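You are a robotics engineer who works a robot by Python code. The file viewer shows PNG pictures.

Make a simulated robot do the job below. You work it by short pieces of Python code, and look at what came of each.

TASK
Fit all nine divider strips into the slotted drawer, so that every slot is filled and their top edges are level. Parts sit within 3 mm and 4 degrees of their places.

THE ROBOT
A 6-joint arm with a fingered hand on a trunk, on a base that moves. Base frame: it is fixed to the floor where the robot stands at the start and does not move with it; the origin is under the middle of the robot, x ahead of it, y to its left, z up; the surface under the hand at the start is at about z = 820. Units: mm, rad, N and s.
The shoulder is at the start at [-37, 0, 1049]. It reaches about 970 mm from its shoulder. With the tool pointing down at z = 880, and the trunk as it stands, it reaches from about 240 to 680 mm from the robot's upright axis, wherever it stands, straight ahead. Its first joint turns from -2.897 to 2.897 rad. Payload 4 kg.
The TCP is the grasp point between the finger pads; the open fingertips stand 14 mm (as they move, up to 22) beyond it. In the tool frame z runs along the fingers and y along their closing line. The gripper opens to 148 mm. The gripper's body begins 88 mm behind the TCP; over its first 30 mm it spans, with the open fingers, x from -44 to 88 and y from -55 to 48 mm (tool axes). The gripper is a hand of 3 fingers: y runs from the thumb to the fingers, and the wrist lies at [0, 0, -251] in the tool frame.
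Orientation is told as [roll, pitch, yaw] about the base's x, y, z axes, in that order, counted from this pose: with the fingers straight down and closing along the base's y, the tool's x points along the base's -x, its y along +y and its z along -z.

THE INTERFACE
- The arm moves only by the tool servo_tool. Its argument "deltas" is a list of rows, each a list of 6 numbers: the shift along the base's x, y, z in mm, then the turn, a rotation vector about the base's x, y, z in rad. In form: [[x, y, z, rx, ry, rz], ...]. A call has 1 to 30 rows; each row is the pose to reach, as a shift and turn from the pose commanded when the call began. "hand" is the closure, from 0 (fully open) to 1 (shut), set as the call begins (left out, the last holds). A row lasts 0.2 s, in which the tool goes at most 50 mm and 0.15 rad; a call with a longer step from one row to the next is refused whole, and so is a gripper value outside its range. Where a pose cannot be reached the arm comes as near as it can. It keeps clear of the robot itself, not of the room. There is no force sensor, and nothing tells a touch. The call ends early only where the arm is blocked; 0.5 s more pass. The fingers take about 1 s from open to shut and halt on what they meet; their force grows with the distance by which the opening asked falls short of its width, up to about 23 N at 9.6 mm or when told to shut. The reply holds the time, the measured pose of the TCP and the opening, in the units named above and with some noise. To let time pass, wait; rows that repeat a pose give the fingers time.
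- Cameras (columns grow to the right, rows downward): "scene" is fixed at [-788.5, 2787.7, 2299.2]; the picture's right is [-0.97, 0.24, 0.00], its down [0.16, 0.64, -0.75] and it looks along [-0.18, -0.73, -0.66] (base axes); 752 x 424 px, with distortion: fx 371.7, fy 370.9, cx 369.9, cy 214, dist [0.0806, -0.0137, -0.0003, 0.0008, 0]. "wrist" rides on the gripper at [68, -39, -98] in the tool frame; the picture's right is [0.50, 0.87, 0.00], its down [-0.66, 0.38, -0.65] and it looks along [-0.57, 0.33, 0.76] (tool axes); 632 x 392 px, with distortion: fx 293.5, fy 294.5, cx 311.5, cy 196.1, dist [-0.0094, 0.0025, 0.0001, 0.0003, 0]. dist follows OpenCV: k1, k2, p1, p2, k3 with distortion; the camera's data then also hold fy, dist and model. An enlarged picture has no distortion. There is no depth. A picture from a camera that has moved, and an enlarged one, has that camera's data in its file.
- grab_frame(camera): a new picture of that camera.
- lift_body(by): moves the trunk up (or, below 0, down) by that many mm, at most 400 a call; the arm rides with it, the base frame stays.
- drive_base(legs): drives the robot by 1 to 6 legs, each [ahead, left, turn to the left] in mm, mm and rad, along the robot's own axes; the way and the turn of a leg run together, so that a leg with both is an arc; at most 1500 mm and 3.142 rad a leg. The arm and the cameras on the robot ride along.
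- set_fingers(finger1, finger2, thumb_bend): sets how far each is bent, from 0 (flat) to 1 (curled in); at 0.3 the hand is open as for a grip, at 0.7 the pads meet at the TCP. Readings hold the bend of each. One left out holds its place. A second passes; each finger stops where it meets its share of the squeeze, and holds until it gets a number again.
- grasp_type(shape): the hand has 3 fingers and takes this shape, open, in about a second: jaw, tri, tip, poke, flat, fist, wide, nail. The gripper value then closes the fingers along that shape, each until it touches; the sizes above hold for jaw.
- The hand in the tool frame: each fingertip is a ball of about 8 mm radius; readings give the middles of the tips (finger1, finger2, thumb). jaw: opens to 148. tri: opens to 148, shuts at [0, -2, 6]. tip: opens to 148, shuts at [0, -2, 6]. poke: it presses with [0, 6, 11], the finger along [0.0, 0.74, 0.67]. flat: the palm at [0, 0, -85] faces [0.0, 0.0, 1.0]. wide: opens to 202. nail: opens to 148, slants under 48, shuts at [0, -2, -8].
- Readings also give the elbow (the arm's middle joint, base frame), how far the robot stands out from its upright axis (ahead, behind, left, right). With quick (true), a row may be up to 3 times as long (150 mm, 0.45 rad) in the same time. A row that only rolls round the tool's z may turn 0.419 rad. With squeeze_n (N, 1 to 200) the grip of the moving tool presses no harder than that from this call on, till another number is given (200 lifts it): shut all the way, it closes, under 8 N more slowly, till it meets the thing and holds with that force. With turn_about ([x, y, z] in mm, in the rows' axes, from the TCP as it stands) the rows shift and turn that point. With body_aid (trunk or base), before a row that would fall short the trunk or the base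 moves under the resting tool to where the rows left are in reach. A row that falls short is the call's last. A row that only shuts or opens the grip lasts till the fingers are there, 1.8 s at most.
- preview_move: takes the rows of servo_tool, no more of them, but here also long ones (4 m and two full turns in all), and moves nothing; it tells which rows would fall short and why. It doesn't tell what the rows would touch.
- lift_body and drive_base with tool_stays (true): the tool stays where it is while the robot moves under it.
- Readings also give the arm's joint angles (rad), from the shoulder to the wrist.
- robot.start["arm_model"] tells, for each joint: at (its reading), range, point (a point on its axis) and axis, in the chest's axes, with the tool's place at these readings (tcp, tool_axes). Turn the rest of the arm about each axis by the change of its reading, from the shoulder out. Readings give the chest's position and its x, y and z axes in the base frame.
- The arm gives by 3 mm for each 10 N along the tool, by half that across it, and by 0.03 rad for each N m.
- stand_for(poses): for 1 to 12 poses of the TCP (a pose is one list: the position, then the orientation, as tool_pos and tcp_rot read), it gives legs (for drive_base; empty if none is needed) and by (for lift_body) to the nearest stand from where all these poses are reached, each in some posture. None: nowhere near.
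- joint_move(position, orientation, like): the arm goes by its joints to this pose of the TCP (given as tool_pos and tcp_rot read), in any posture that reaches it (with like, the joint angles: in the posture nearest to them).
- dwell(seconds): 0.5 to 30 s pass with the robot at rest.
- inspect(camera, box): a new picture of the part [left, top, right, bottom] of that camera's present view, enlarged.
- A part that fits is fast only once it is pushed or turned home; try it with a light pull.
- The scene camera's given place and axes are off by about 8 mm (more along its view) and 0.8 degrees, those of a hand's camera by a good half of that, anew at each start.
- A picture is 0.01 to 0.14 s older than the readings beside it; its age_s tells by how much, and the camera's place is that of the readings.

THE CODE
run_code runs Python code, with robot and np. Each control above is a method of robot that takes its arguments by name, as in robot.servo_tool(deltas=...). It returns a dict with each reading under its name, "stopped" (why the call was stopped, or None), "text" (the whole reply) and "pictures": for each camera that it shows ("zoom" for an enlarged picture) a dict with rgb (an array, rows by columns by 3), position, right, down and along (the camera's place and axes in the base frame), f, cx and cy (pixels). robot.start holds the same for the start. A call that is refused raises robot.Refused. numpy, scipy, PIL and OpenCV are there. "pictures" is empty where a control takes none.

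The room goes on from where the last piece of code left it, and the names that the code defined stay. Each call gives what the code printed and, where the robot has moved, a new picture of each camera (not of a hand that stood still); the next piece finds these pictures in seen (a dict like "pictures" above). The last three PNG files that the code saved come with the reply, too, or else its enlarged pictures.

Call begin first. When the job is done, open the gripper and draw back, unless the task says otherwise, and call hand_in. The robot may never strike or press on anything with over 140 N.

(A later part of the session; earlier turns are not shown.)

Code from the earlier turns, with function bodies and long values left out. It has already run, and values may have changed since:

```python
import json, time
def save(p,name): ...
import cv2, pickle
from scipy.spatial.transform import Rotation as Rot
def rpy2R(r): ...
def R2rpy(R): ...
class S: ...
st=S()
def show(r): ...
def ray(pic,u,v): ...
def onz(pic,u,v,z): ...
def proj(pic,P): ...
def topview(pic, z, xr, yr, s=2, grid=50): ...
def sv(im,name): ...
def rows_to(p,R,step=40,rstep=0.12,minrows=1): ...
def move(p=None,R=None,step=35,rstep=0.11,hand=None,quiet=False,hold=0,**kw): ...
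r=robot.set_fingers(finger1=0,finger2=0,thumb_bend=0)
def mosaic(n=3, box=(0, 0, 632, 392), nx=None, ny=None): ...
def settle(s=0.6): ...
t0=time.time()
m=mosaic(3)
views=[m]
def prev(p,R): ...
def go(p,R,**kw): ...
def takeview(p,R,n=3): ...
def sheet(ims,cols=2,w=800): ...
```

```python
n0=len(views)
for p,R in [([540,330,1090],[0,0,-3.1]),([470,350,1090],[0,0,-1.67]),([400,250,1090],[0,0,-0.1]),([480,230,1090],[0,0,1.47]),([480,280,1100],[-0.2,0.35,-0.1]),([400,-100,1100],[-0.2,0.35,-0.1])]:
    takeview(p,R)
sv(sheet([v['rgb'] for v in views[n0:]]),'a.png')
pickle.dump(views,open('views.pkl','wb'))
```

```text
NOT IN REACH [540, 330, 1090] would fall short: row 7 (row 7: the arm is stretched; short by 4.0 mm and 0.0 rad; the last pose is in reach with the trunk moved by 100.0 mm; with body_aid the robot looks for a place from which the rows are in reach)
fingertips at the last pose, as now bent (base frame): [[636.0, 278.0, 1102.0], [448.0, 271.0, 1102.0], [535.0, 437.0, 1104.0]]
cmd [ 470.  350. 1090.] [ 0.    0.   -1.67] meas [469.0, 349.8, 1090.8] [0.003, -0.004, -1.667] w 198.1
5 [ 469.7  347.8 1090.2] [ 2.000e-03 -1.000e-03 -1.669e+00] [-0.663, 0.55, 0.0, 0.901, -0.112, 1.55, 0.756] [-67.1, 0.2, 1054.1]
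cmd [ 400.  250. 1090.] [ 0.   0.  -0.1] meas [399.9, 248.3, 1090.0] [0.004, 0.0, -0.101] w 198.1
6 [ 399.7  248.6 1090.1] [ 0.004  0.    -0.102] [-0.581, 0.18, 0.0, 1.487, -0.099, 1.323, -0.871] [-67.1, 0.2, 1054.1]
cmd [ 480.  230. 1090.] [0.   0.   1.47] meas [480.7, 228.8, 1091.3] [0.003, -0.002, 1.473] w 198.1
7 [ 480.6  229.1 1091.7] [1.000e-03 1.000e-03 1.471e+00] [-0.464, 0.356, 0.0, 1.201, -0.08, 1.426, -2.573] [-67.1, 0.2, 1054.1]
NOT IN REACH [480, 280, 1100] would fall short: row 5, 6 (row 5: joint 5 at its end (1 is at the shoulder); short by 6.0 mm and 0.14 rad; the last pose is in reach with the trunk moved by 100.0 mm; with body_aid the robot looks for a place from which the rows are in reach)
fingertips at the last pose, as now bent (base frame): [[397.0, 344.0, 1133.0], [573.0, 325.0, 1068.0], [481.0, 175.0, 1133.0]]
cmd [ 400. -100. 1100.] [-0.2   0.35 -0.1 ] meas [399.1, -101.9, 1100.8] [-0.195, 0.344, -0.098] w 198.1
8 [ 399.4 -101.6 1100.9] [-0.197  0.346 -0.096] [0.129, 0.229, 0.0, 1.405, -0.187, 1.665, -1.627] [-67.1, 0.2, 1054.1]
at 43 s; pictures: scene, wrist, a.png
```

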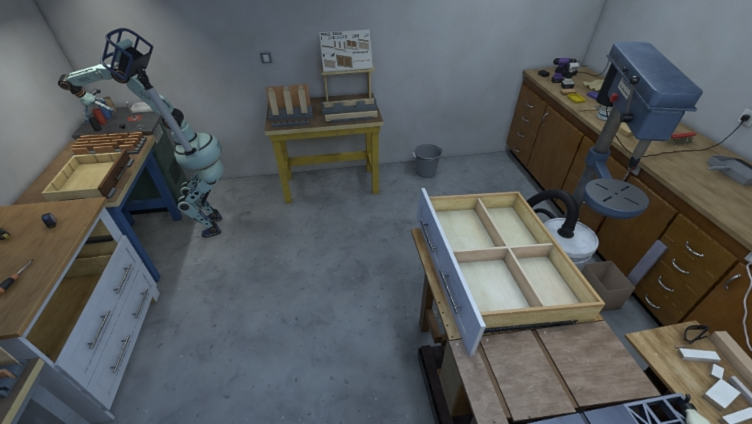

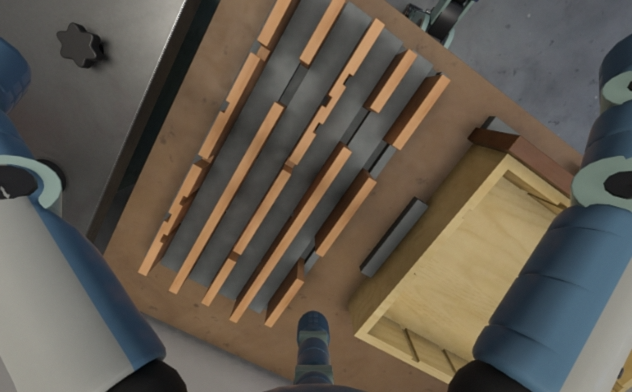

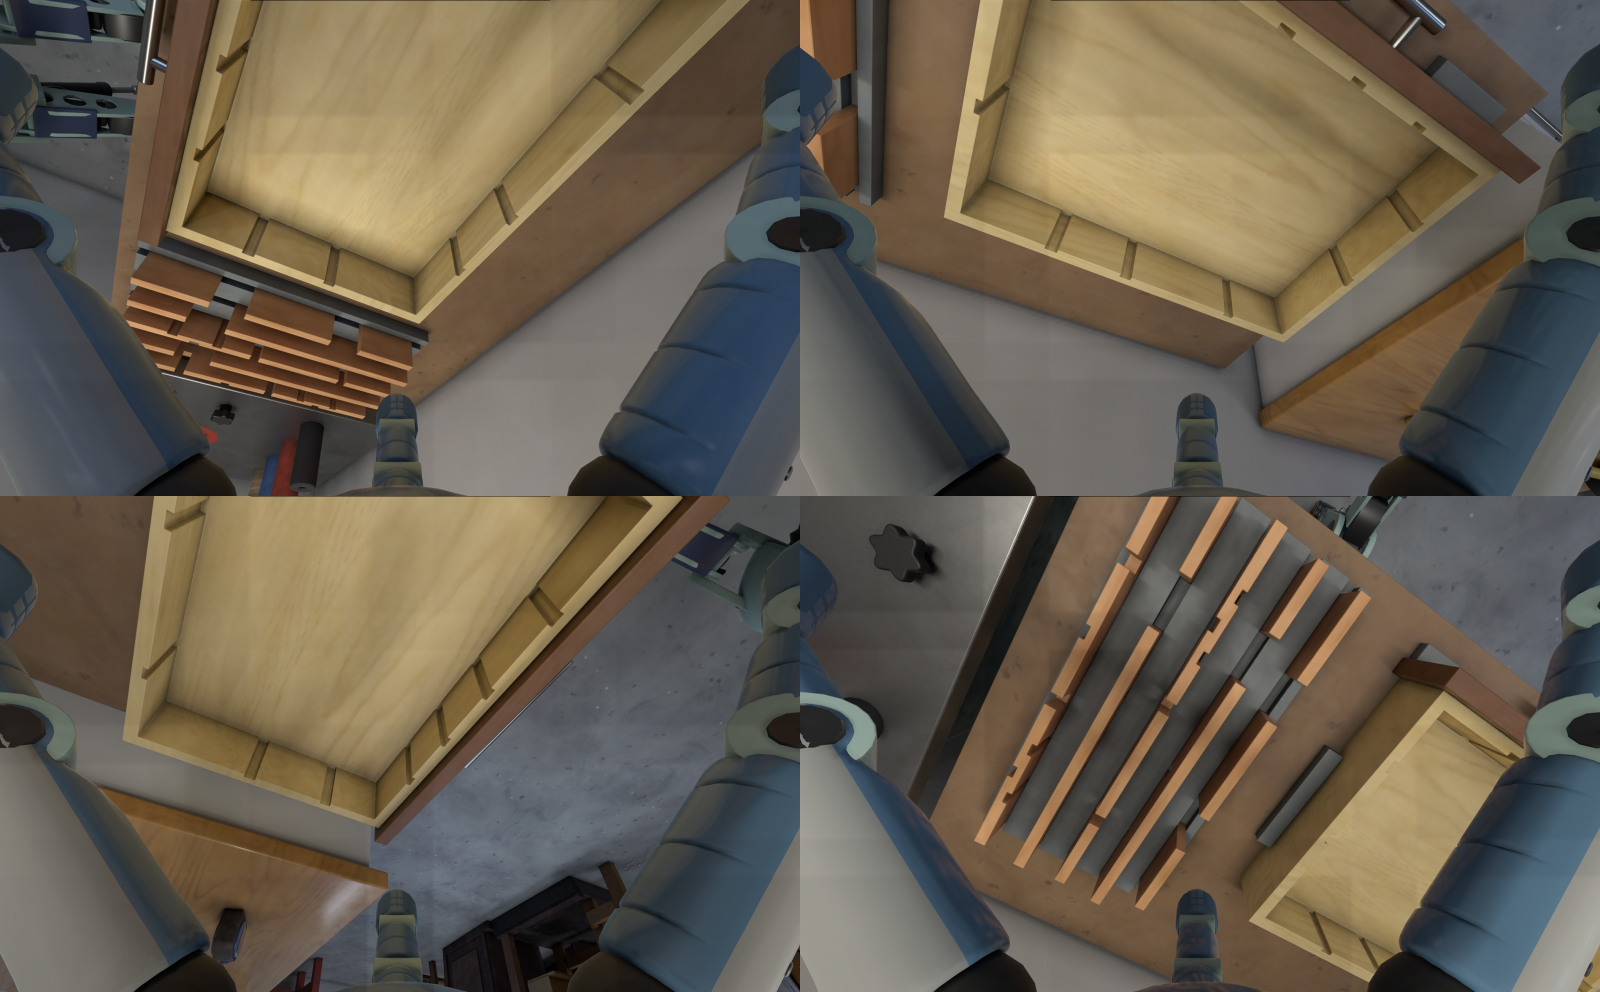

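```python
n0=len(views)
for p,R in [([380,230,1110],[-0.15,0.25,-0.1]),([440,400,1050],[0,0,-1.3]),([520,330,1060],[0,0,-2.2]),([540,300,1050],[0,0,-3.1])]:
    takeview(p,R)
sv(sheet([v['rgb'] for v in views[n0:]]),'a.png')
pickle.dump(views,open('views.pkl','wb'))
```

```text
cmd [ 380.  230. 1110.] [-0.15  0.25 -0.1 ] meas [380.9, 230.5, 1111.1] [-0.153, 0.254, -0.096] w 198.1
9 [ 380.7  230.  1111.3] [-0.15   0.253 -0.096] [-0.553, 0.309, 0.0, 1.258, -0.059, 1.714, -0.934] [-67.1, 0.2, 1054.1]
cmd [ 440.  400. 1050.] [ 0.   0.  -1.3] meas [439.9, 398.7, 1049.1] [-0.005, 0.003, -1.305] w 198.1
10 [ 439.8  398.7 1049. ] [-0.003  0.004 -1.303] [-0.756, 0.579, 0.0, 0.983, -0.12, 1.449, 0.492] [-67.1, 0.2, 1054.1]
cmd [ 520.  330. 1060.] [ 0.   0.  -2.2] meas [519.0, 328.8, 1060.6] [-0.002, 0.0, -2.196] w 198.1
11 [ 518.8  328.6 1060.5] [ 0.000e+00 -1.000e-03 -2.194e+00] [-0.581, 0.674, 0.0, 0.749, -0.098, 1.571, 1.197] [-67.1, 0.2, 1054.1]
cmd [ 540.  300. 1050.] [ 0.   0.  -3.1] meas [539.7, 298.0, 1050.6] [0.001, 0.002, -3.103] w 198.1
12 [ 539.8  298.1 1050.6] [ 0.0e+00  3.0e-03 -3.1e+00] [-0.52, 0.674, 0.0, 0.764, -0.089, 1.545, 2.046] [-67.1, 0.2, 1054.1]
at 57 s; pictures: scene, wrist, a.png
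```

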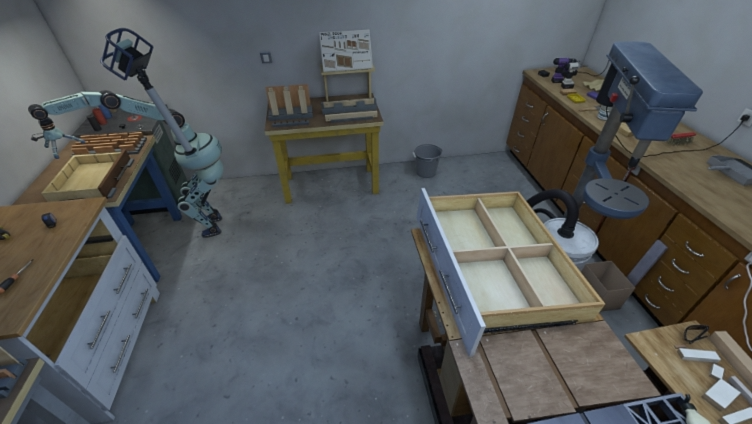

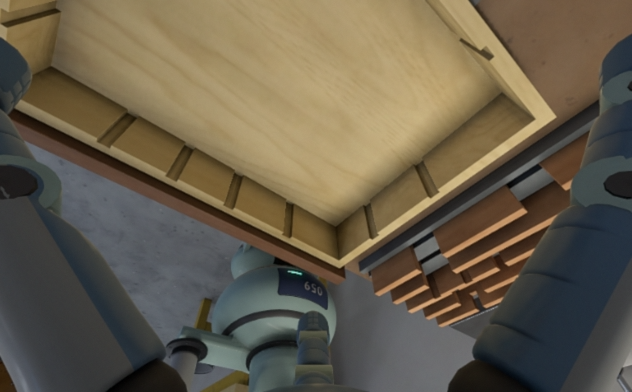

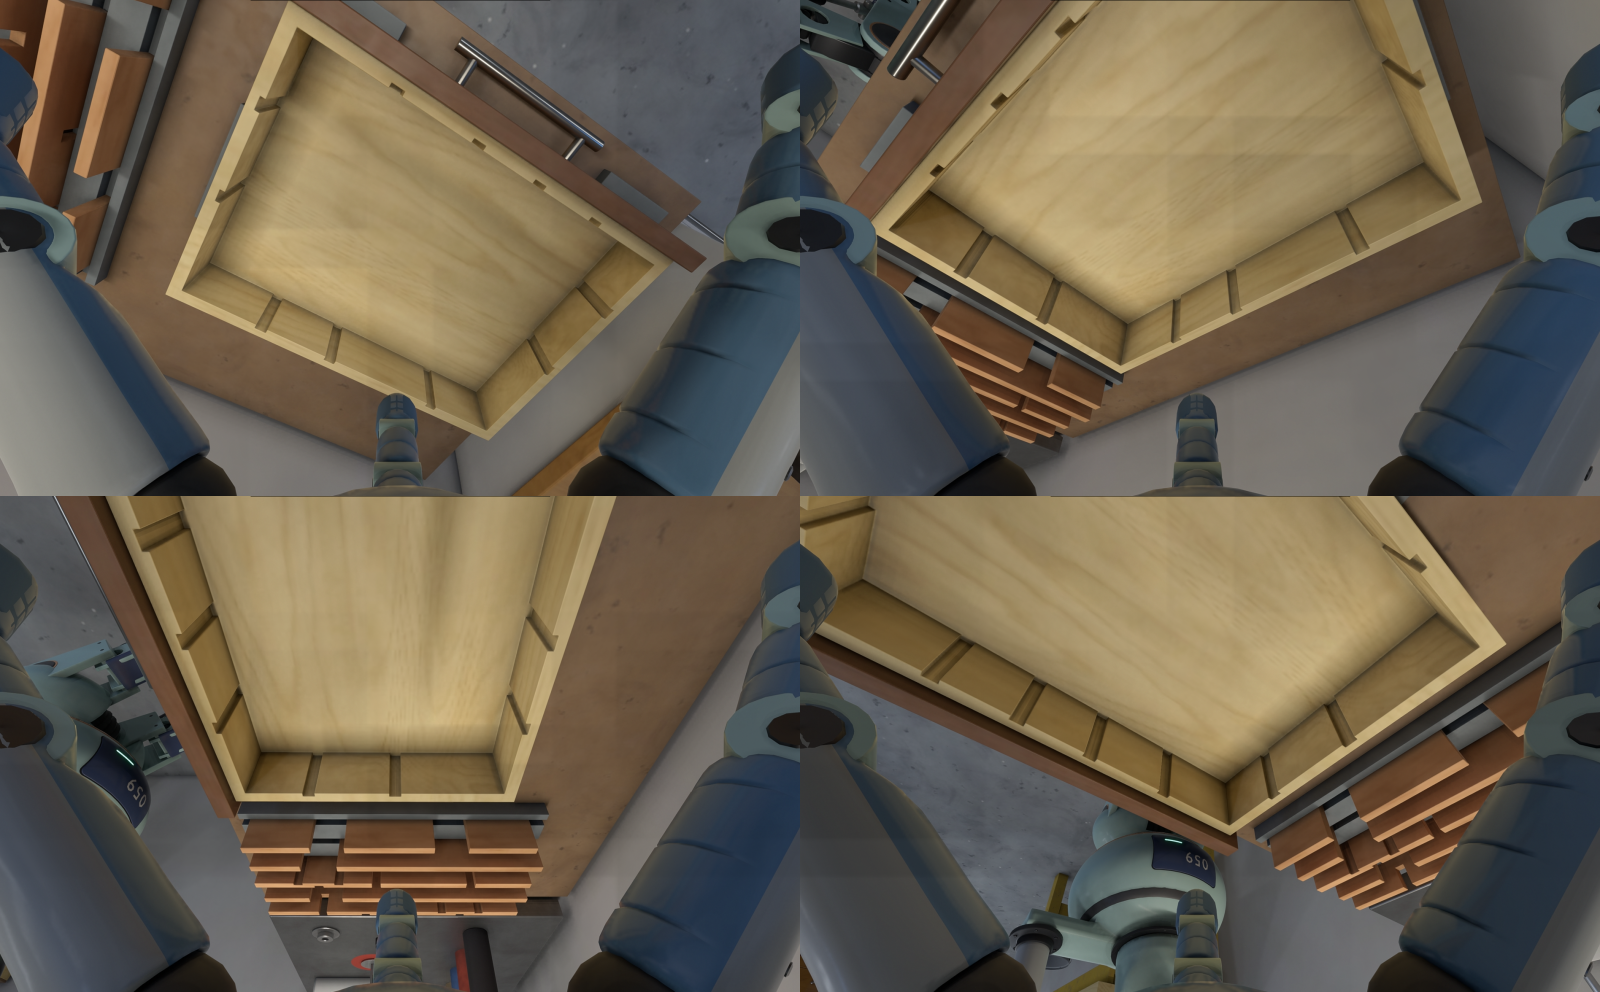

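```python
from scipy.optimize import least_squares
k=1896/800
obs={
'BRo':{0:(1051/k,825/k),1:(297,339),2:(583,239),5:(420,323),6:(144,217),8:(449,425),9:(166,293),10:(323,373),11:(514,305),12:(705,148)},
'BLo':{1:(361,458),6:(483,342),7:(123,243),9:(489,440),10:(682,202)},
'FRi':{0:(1618/k,457/k),4:(121,155),5:(187,222),7:(652,9),8:(638,214),9:(299,27),10:(90,229),11:(244,297),12:(429,329)},
'FLi':{6:(681,175),7:(376,323),9:(653,264)},
'BRf':{5:(414,277),6:(189,180),9:(211,263),10:(326,323),11:(494,257),12:(637,96)},
'Efr':{0:(435/k,658/k),1:(95,118),8:(175,345)},
'A1':{0:(827/k,795/k),1:(220,281),8:(343,414),3:(619,151)},
'A3':{0:(1531/k,142/k),1:(572,242),8:(571,101),4:(235,242)}}
def camR(v):
    M=np.stack([v['right'],v['down'],v['along']],1); U,_,Vt=np.linalg.svd(M); return U@Vt
def corr(v,he,dv=None):
    Rc=camR(v); p=np.array(v['position'])+Rc@he[:3]; Rc=Rc@Rot.from_rotvec(he[3:6]).as_matrix()
    if dv is not None:
        tp=np.array(v['tool_pos']); dR=Rot.from_rotvec(dv[3:6]).as_matrix()
        p=tp+dR@(p-tp)+dv[:3]; Rc=dR@Rc
    o=dict(v); o.update(position=p,right=Rc[:,0],down=Rc[:,1],along=Rc[:,2]); return o
def tri(vs,uvs):
    A=np.zeros((3,3)); b=np.zeros(3)
    for v,uv in zip(vs,uvs):
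        o,d=ray(v,*uv); M=np.eye(3)-np.outer(d,d); A+=M; b+=M@o
    return np.linalg.solve(A,b)
names=list(obs)
P0=np.array([tri([views[i] for i in obs[n]],[np.array(u)*k for u in obs[n].values()]) for n in names])
def res(x):
    he=x[:6]; P=x[6:].reshape(-1,3); out=[]
    for n,p in zip(names,P):
        for i,u in obs[n].items(): out.append(proj(corr(views[i],he),p)-np.array(u)*k)
    return np.r_[np.ravel(out),he[:3]/5,he[3:]/0.01]
x0=np.r_[np.zeros(6),P0.ravel()]
print('rms0',np.sqrt(np.mean(res(x0)**2)))
s=least_squares(res,x0,loss='soft_l1',f_scale=3,x_scale='jac')
print('rms',np.sqrt(np.mean(res(s.x)**2)),s.x[:6].round(4))
for n,p,p0 in zip(names,s.x[6:].reshape(-1,3),P0): print(n,p.round(1),p0.round(1))
print(res(s.x)[:-6].reshape(-1,2).round(0).tolist())
HE=s.x[:6].copy()
for v in views[:4]:
    Rt=rpy2R(v['tcp_rot']); print((Rt.T@(v['position']-v['tool_pos'])).round(2),(Rt.T@camR(v)).round(4).tolist())
```

```text
rms0 4.812074641727144
rms 5.026766866485377 [-3.9007e+00 -7.2700e-02 -4.8309e+00 -7.0000e-03  7.4000e-03  1.0000e-04]
BRo [625.3  81.5 893.7] [625.   81.7 888.8]
BLo [670.9 505.7 892.3] [671.9 506.2 884.9]
FRi [335.2 123.4 892. ] [335.2 124.  887.2]
FLi [375.  524.1 892.1] [375.3 522.3 888.3]
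BRf [616.3  95.1 825.5] [618.7  93.2 816.1]
Efr [ 666.4 -224.1  884.1] [ 665.  -223.4  880.4]
A1 [672.2 -28.4 883.5] [670.8 -28.6 879.6]
A3 [283.2  11.2 884.2] [283.6  11.2 880.8]
[[1.0, 0.0], [-2.0, -4.0], [0.0, 1.0], [-2.0, 1.0], [6.0, 2.0], [-1.0, -1.0], [1.0, 1.0], [-3.0, -0.0], [-3.0, 1.0], [1.0, -0.0], [0.0, 1.0], [2.0, 2.0], [-1.0, 1.0], [-5.0, 0.0], [-1.0, -3.0], [-4.0, -6.0], [-7.0, -1.0], [-7.0, 10.0], [3.0, 2.0], [6.0, -1.0], [-1.0, 1.0], [2.0, -1.0], [4.0, -0.0], [5.0, -2.0], [-2.0, -2.0], [-1.0, 2.0], [2.0, 0.0], [3.0, 0.0], [3.0, -1.0], [-2.0, -1.0], [9.0, -0.0], [-3.0, -3.0], [3.0, 41.0], [2.0, 0.0], [-0.0, 0.0], [-1.0, -1.0], [0.0, -1.0], [1.0, 0.0], [-0.0, -1.0], [1.0, 1.0], [1.0, -4.0], [-1.0, 2.0], [-4.0, 3.0], [-2.0, 1.0]]
[ 68.66 -38.27 -96.3 ] [[0.4997, -0.656, -0.5657], [0.8662, 0.3783, 0.3265], [-0.0001, -0.6531, 0.7572]]
[ 69.27 -38.67 -96.41] [[0.5008, -0.6531, -0.568], [0.8656, 0.3797, 0.3265], [0.0024, -0.6552, 0.7555]]
[ 68.26 -39.48 -96.6 ] [[0.4986, -0.6557, -0.5669], [0.8668, 0.3776, 0.3257], [0.0005, -0.6538, 0.7567]]
[ 69.26 -40.1  -97.97] [[0.4982, -0.6553, -0.5678], [0.8671, 0.3777, 0.3248], [0.0016, -0.6541, 0.7564]]
at 57 s; pictures: none, as the robot has not moved
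```

```python
sv(topview(corr(views[8],HE),884,(250,700),(-250,50),3),'a.png')
sv(topview(corr(views[9],HE),892,(300,700),(60,560),3),'b.png')
A=[];b=[]
for v in views:
    Rt=rpy2R(v['tcp_rot']); A.append(np.c_[Rt,np.eye(3)*1]); b.append(v['position']-v['tool_pos'])
A=np.vstack(A); b=np.hstack(b); x=np.linalg.lstsq(A,b,rcond=None)[0]; print(x.round(2)); print((b-A@x).reshape(-1,3).round(2))
```

```text
[  68.5   -39.25 -100.45   -0.67    0.78   -2.96]
[[ 0.5   0.21 -1.19]
 [-0.3  -0.92 -1.08]
 [ 0.63 -1.09 -0.89]
 [ 0.1   0.21  0.48]
 [-0.84 -1.45  0.25]
 [-0.09  0.69  1.26]
 [ 0.35 -0.    0.07]
 [ 0.02  0.2  -1.42]
 [-0.23  1.25 -0.37]
 [-0.15 -0.72  0.68]
 [-1.25 -0.14  2.02]
 [ 1.9   0.31 -0.12]
 [-0.64  1.47  0.31]]
at 57 s; pictures: a.png, b.png
```

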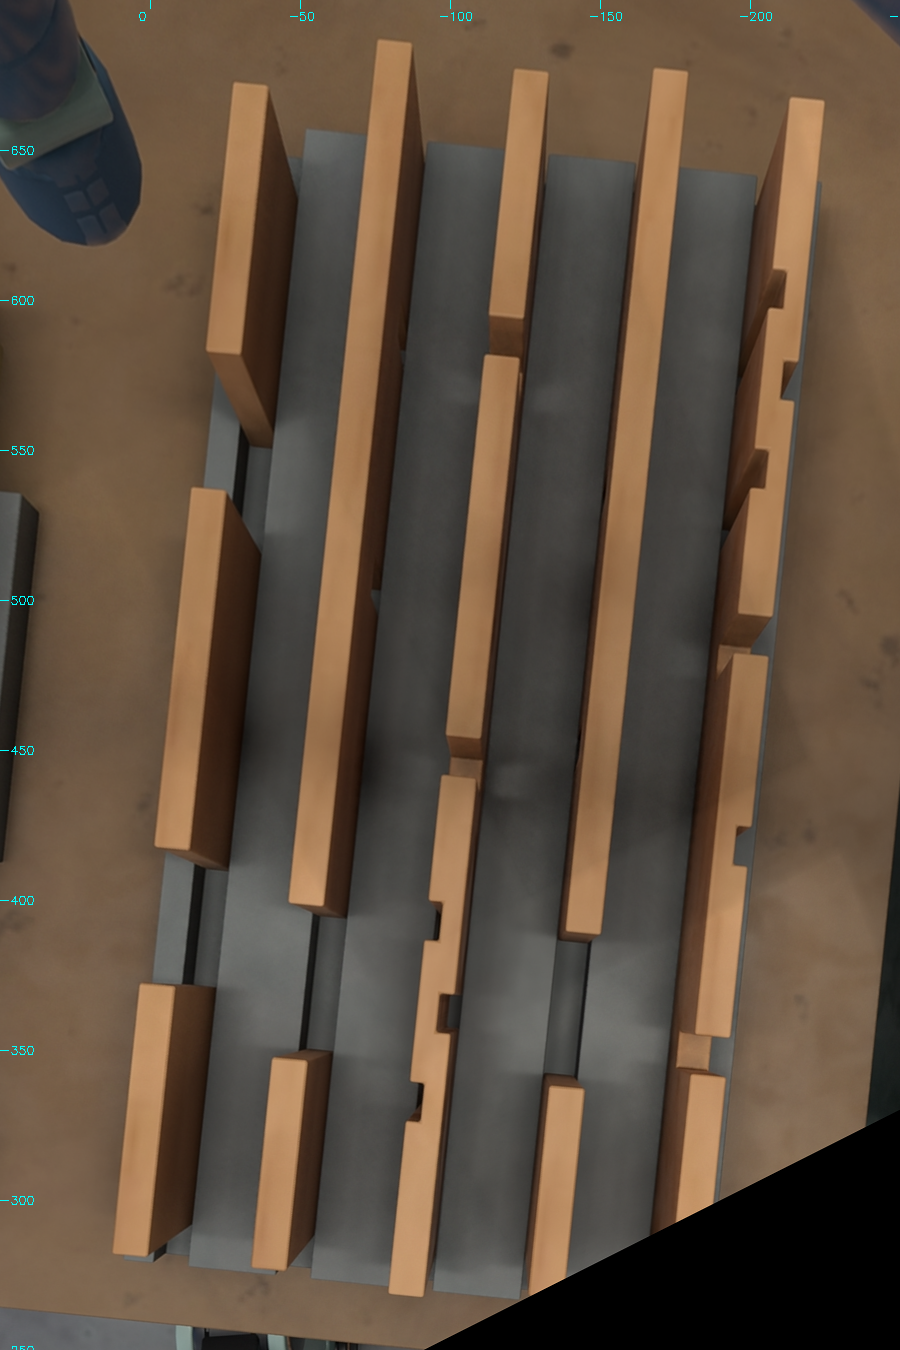

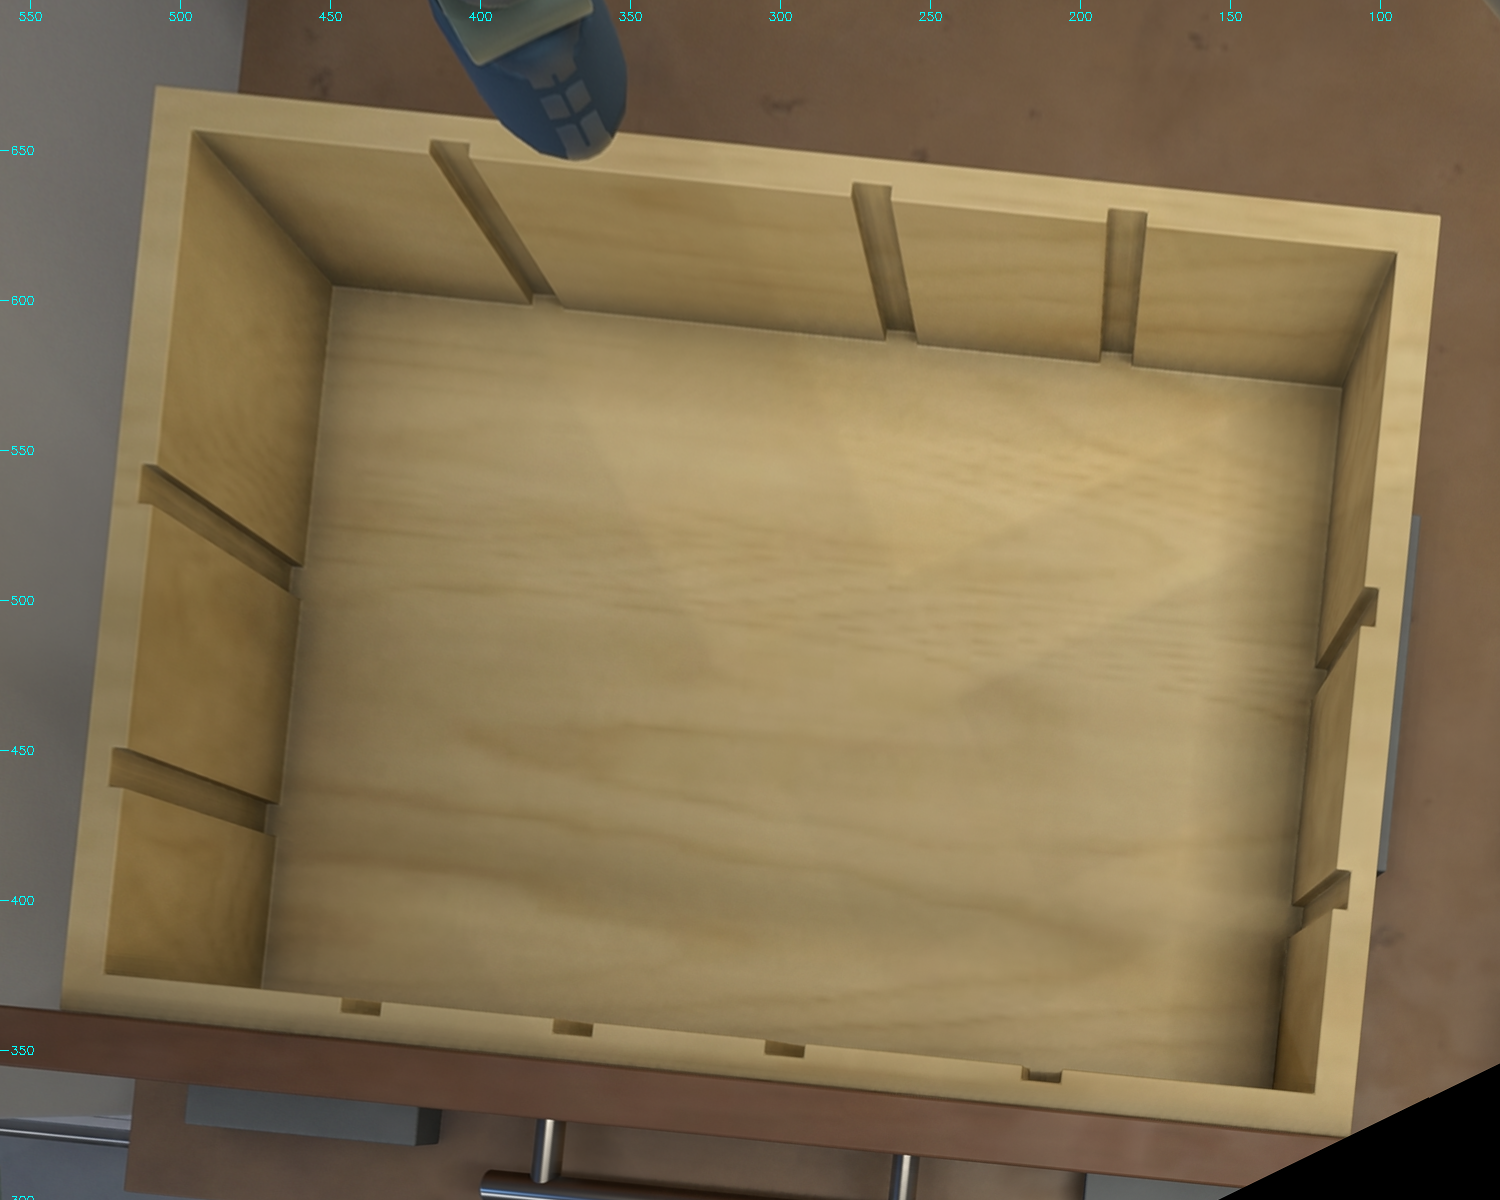

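```python
src=r'''
import numpy as np, cv2
from scipy.spatial.transform import Rotation as Rot
from scipy.ndimage import map_coordinates, gaussian_filter
class Model:
    """fn(par)->(boxes n x 6 [x0,x1,y0,y1,z0,z1], signs); pose(par)->(p,R)"""
    def __init__(s,name,fn,pose,par,ds=3.0):
        s.name=name; s.fn=fn; s.pose=pose
        B,sg=fn(par); B=np.array(B,float)
        idx=[];val=[]
        for a in range(3):
            fl=[(round(B[i,2*a+j],4),i*6+2*a+j) for i in range(len(B)) for j in range(2)]
            d={}
            for v,i in fl: d.setdefault(v,i)
            vs=sorted(d); val.append(np.array(vs)); idx.append(np.array([d[v] for v in vs]))
        mids=[(v[1:]+v[:-1])/2 for v in val]
        occ=np.zeros([len(m) for m in mids],bool)
        for b,g in zip(B,sg):
            m=[(mids[a]>b[2*a])&(mids[a]<b[2*a+1]) for a in range(3)]
            occ[np.ix_(*m)]=g>0
        s.occ=occ; s.idx=idx
        O=np.pad(occ,1); edges=[]
        for a in range(3):
            b,c=[(1,2),(0,2),(0,1)][a]
            Oa=np.transpose(O,(a,b,c))[1:-1].astype(int)
            code=Oa[:,:-1,:-1]+2*Oa[:,1:,:-1]+4*Oa[:,:-1,1:]+8*Oa[:,1:,1:]
            ise=np.isin(code,[1,2,4,8,7,11,13,14])
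            for j in range(code.shape[1]):
                for k in range(code.shape[2]):
                    i=0
                    while i<code.shape[0]:
                        if ise[i,j,k]:
                            i0=i
                            while i+1<code.shape[0] and code[i+1,j,k]==code[i0,j,k]: i+=1
                            e0=[0,0,0];e1=[0,0,0]
                            e0[a]=idx[a][i0];e1[a]=idx[a][i+1];e0[b]=e1[b]=idx[b][j];e0[c]=e1[c]=idx[c][k]
                            edges.append((e0,e1,a,code[i0,j,k] in (1,2,4,8)))
                        i+=1
        fl=B.ravel(); I0=[];I1=[];T=[];AX=[];EI=[];CV=[]
        for n,(e0,e1,a,cv) in enumerate(edges):
            L=fl[e1[a]]-fl[e0[a]]
            mg=min(1.5,L*0.35)
            d=ds if L>20 else ds/2
            m=max(2,int((L-2*mg)/d)+1)
            for t in np.linspace(mg/L,1-mg/L,m):
                I0.append(e0);I1.append(e1);T.append(t);AX.append(a);EI.append(n);CV.append(cv)
        s.I0=np.array(I0);s.I1=np.array(I1);s.T=np.array(T)[:,None];s.AX=np.array(AX);s.EI=np.array(EI);s.CV=np.array(CV);s.edges=edges
    def local(s,par):
        fl=np.array(s.fn(par)[0],float).ravel(); return fl[s.I0]*(1-s.T)+fl[s.I1]*s.T
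    def points(s,par):
        p,R=s.pose(par); return s.local(par)@R.T+p, R.T[s.AX]
    def solids(s,par):
        fl=np.array(s.fn(par)[0],float).ravel(); v=[fl[i] for i in s.idx]; out=[]
        done=~s.occ.copy()
        for i,j,k in np.argwhere(s.occ):
            if done[i,j,k]: continue
            k1=k
            while k1+1<done.shape[2] and not done[i,j,k1+1]: k1+=1
            j1=j
            while j1+1<done.shape[1] and not done[i,j1+1,k:k1+1].any(): j1+=1
            i1=i
            while i1+1<done.shape[0] and not done[i1+1,j:j1+1,k:k1+1].any(): i1+=1
            done[i:i1+1,j:j1+1,k:k1+1]=True
            out.append([v[0][i],v[0][i1+1],v[1][j],v[1][j1+1],v[2][k],v[2][k1+1]])
        return np.array(out)
def hidden(C,P,occluders,grow=0.0):
    hid=np.zeros(len(P),bool)
    for (p,R),B in occluders:
        c=R.T@(C-p); Q=(P-p)@R; d=c-Q; L=np.linalg.norm(d,axis=1); d=d/L[:,None]; d[np.abs(d)<1e-9]=1e-9
        for b in B:
            t0=(b[0::2]+0.02-grow-Q)/d; t1=(b[1::2]-0.02+grow-Q)/d
            tn=np.minimum(t0,t1).max(1); tf=np.maximum(t0,t1).min(1)
            hid|=(tf>np.maximum(tn,0.05))&(tn<L)
    return hid
def prep(v,sig=1.0):
    if '_g' not in v:
        g=np.log(v['rgb'].astype(np.float32)+12); v['_g']=cv2.GaussianBlur(g,(0,0),sig)
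    return v['_g']
def search(g,uv,n,t,w,half=2):
    ss=np.arange(-w-1,w+1.01,0.5); prof=0
    for a in range(-half,half+1):
        X=(uv[:,None,:]+a*t[:,None,:]+ss[None,:,None]*n[:,None,:]).astype(np.float32)
        prof=prof+cv2.remap(g,X[...,0],X[...,1],cv2.INTER_LINEAR,borderMode=cv2.BORDER_REPLICATE)
    prof=np.exp(prof/(2*half+1))
    d=np.linalg.norm(prof[:,2:]-prof[:,:-2],axis=2); sc=ss[1:-1]
    dd=d*np.exp(-0.5*(sc/(w*0.9))**2)
    i=np.clip(dd.argmax(1),1,len(sc)-2); r=np.arange(len(i))
    a,b,c=d[r,i-1],d[r,i],d[r,i+1]
    ok=(b>=a)&(b>=c)
    off=np.clip(0.5*(a-c)/np.where(np.abs(a-2*b+c)>1e-9,a-2*b+c,-1e-9),-1,1)
    return sc[i]+0.5*off, b, ok
'''
open('em.py','w').write(src); exec(src)
def Rz(a): return Rot.from_rotvec([0,0,a]).as_matrix()
par=dict(dx=616.,dy=94.7,dz=892.,dyaw=-0.1,dro=0.,dpi=0.,D=282.,W=404.,t=13.5,Hd=66.,sw=13.,sd=4.3,
  b1=90.5,b2=176.3,b3=247.8,b4=318.1,a1=118.8,a2=213.5,T=11.6,H=58.,nw=13.,nd=29.,dw=13.,dd=4.,m1=61.,m2=121.5,LL=410.5,LX=289.2,L1=120.3,L2=90.2,L3=70.7)
def f_drawer(q):
    D,W,t,h,w,d=q['D'],q['W'],q['t'],q['Hd'],q['sw']/2,q['sd']
    B=[[-D-t,t,-t,W+t,-h-6,0],[-D,0,0,W,-h,0]]
    for b in ('b1','b2','b4'): B.append([0,d,q[b]-w,q[b]+w,-h,0])
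    for b in ('b1','b2','b3','b4'): B.append([-D-d,-D,q[b]-w,q[b]+w,-h,0])
    for a in ('a1','a2'): B+= [[-q[a]-w,-q[a]+w,-d,0,-h,0],[-q[a]-w,-q[a]+w,W,W+d,-h,0]]
    return B,[1]+[-1]*(len(B)-1)
def p_drawer(q): return np.array([q['dx'],q['dy'],q['dz']]),Rot.from_euler('xyz',[q['dro'],q['dpi'],q['dyaw']]).as_matrix()
# strips: local x along length (centre 0), z=0 top. long strips: local x = drawer b - W/2 ; local +y = drawer -a (front)
def f_strip(name):
    def f(q):
        T=q['T']/2;H=q['H']; L=q[LEN[name]]/2
        B=[[-L,L,-T,T,-H,0]]
        if name in 'CE':
            c=q['W']/2; w=q['nw']/2; dw=q['dw']/2; dd=q['dd']
            for b in ('b2','b4'): B.append([q[b]-c-w,q[b]-c+w,-T,T,-q['nd'],0])
            fr,bk=(('m1','m2'),('b1',)) if name=='C' else (('b1','b3'),('m1','m2'))
            for b in fr: B.append([q[b]-c-dw,q[b]-c+dw,T-dd,T,-H,0])
            for b in bk: B.append([q[b]-c-dw,q[b]-c+dw,-T,-T+dd,-H,0])
        if name in ('B1','D1'):   # local +x = drawer +a (back)
            c=q['D']/2; w=q['nw']/2
            for a in ('a1','a2'): B.append([c-q[a]-w,c-q[a]+w,-T,T,-H,-H+q['nd']])
        return B,[1]+[-1]*(len(B)-1)
    return f
def p_gen(n): return lambda q:(np.array([q[n+'x'],q[n+'y'],q[n+'z']]),Rot.from_euler('xyz',[q[n+'ro'],q[n+'pi'],q[n+'yaw']]).as_matrix())
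LEN=dict(A1='L2',A2='L1',A3='L2',B1='LX',B2='L3',C='LL',D1='LX',D2='L3',E='LL')
init=dict(A1=(627.3,-29.2,0),A2=(477.2,-13.4,0),A3=(326.7,2.2,0),B1=(542.6,-66.9,np.pi),B2=(312,-43.3,0),C=(472.5,-106.3,0),D1=(532.9,-158.8,0),D2=(302.2,-135.1,0),E=(463,-198.5,np.pi))
for n,(x,y,a) in init.items(): par.update({n+'x':x,n+'y':y,n+'z':884.,n+'ro':0.,n+'pi':0.,n+'yaw':a-0.101})
M={n:Model(n,f_strip(n),p_gen(n),par) for n in init}; M['d']=Model('d',f_drawer,p_drawer,par)
def occl(models,q,extra=()):
    return [(m.pose(q),m.solids(q)) for m in models]+list(extra)
def fixed_occ(q):
    return [((np.array([472.5,-106.3,0]),Rz(-0.101)),np.array([[-215,215,-105,105,800,846.]])),
            (p_drawer(q),np.array([[-q['D']-q['t']-19,-q['D']-q['t']+0.3,-35,q['W']+35,-75,14.],[-q['D']-40,30,-30,q['W']+30,-90,-q['Hd']-1]]))]
def overlay(v,models,q,extra=(),crop=None,s=1):
    im=v['rgb'].copy(); oc=occl(models,q,extra)
    if crop is not None: im=im[crop[1]:crop[3],crop[0]:crop[2]]
    o=np.array(crop[:2]) if crop is not None else np.zeros(2)
    if s!=1: im=cv2.resize(im,None,fx=s,fy=s,interpolation=cv2.INTER_CUBIC)
    im=np.ascontiguousarray(im)
    for m in models:
        P,_=m.points(q); h=hidden(v['position'],P,oc); uv=(proj(v,P[~h])-o+0.5)*s-0.5
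        for u in uv:
            if np.isfinite(u).all() and abs(u).max()<1e4: cv2.circle(im,(int(u[0]*16),int(u[1]*16)),16,(0,255,255),-1,cv2.LINE_AA,4)
    return im
sv(overlay(corr(views[1],HE),list(M.values()),par,fixed_occ(par)),'a.png')
sv(overlay(corr(views[3],HE),list(M.values()),par,fixed_occ(par)),'b.png')
```

```text
at 57 s; pictures: a.png, b.png
```

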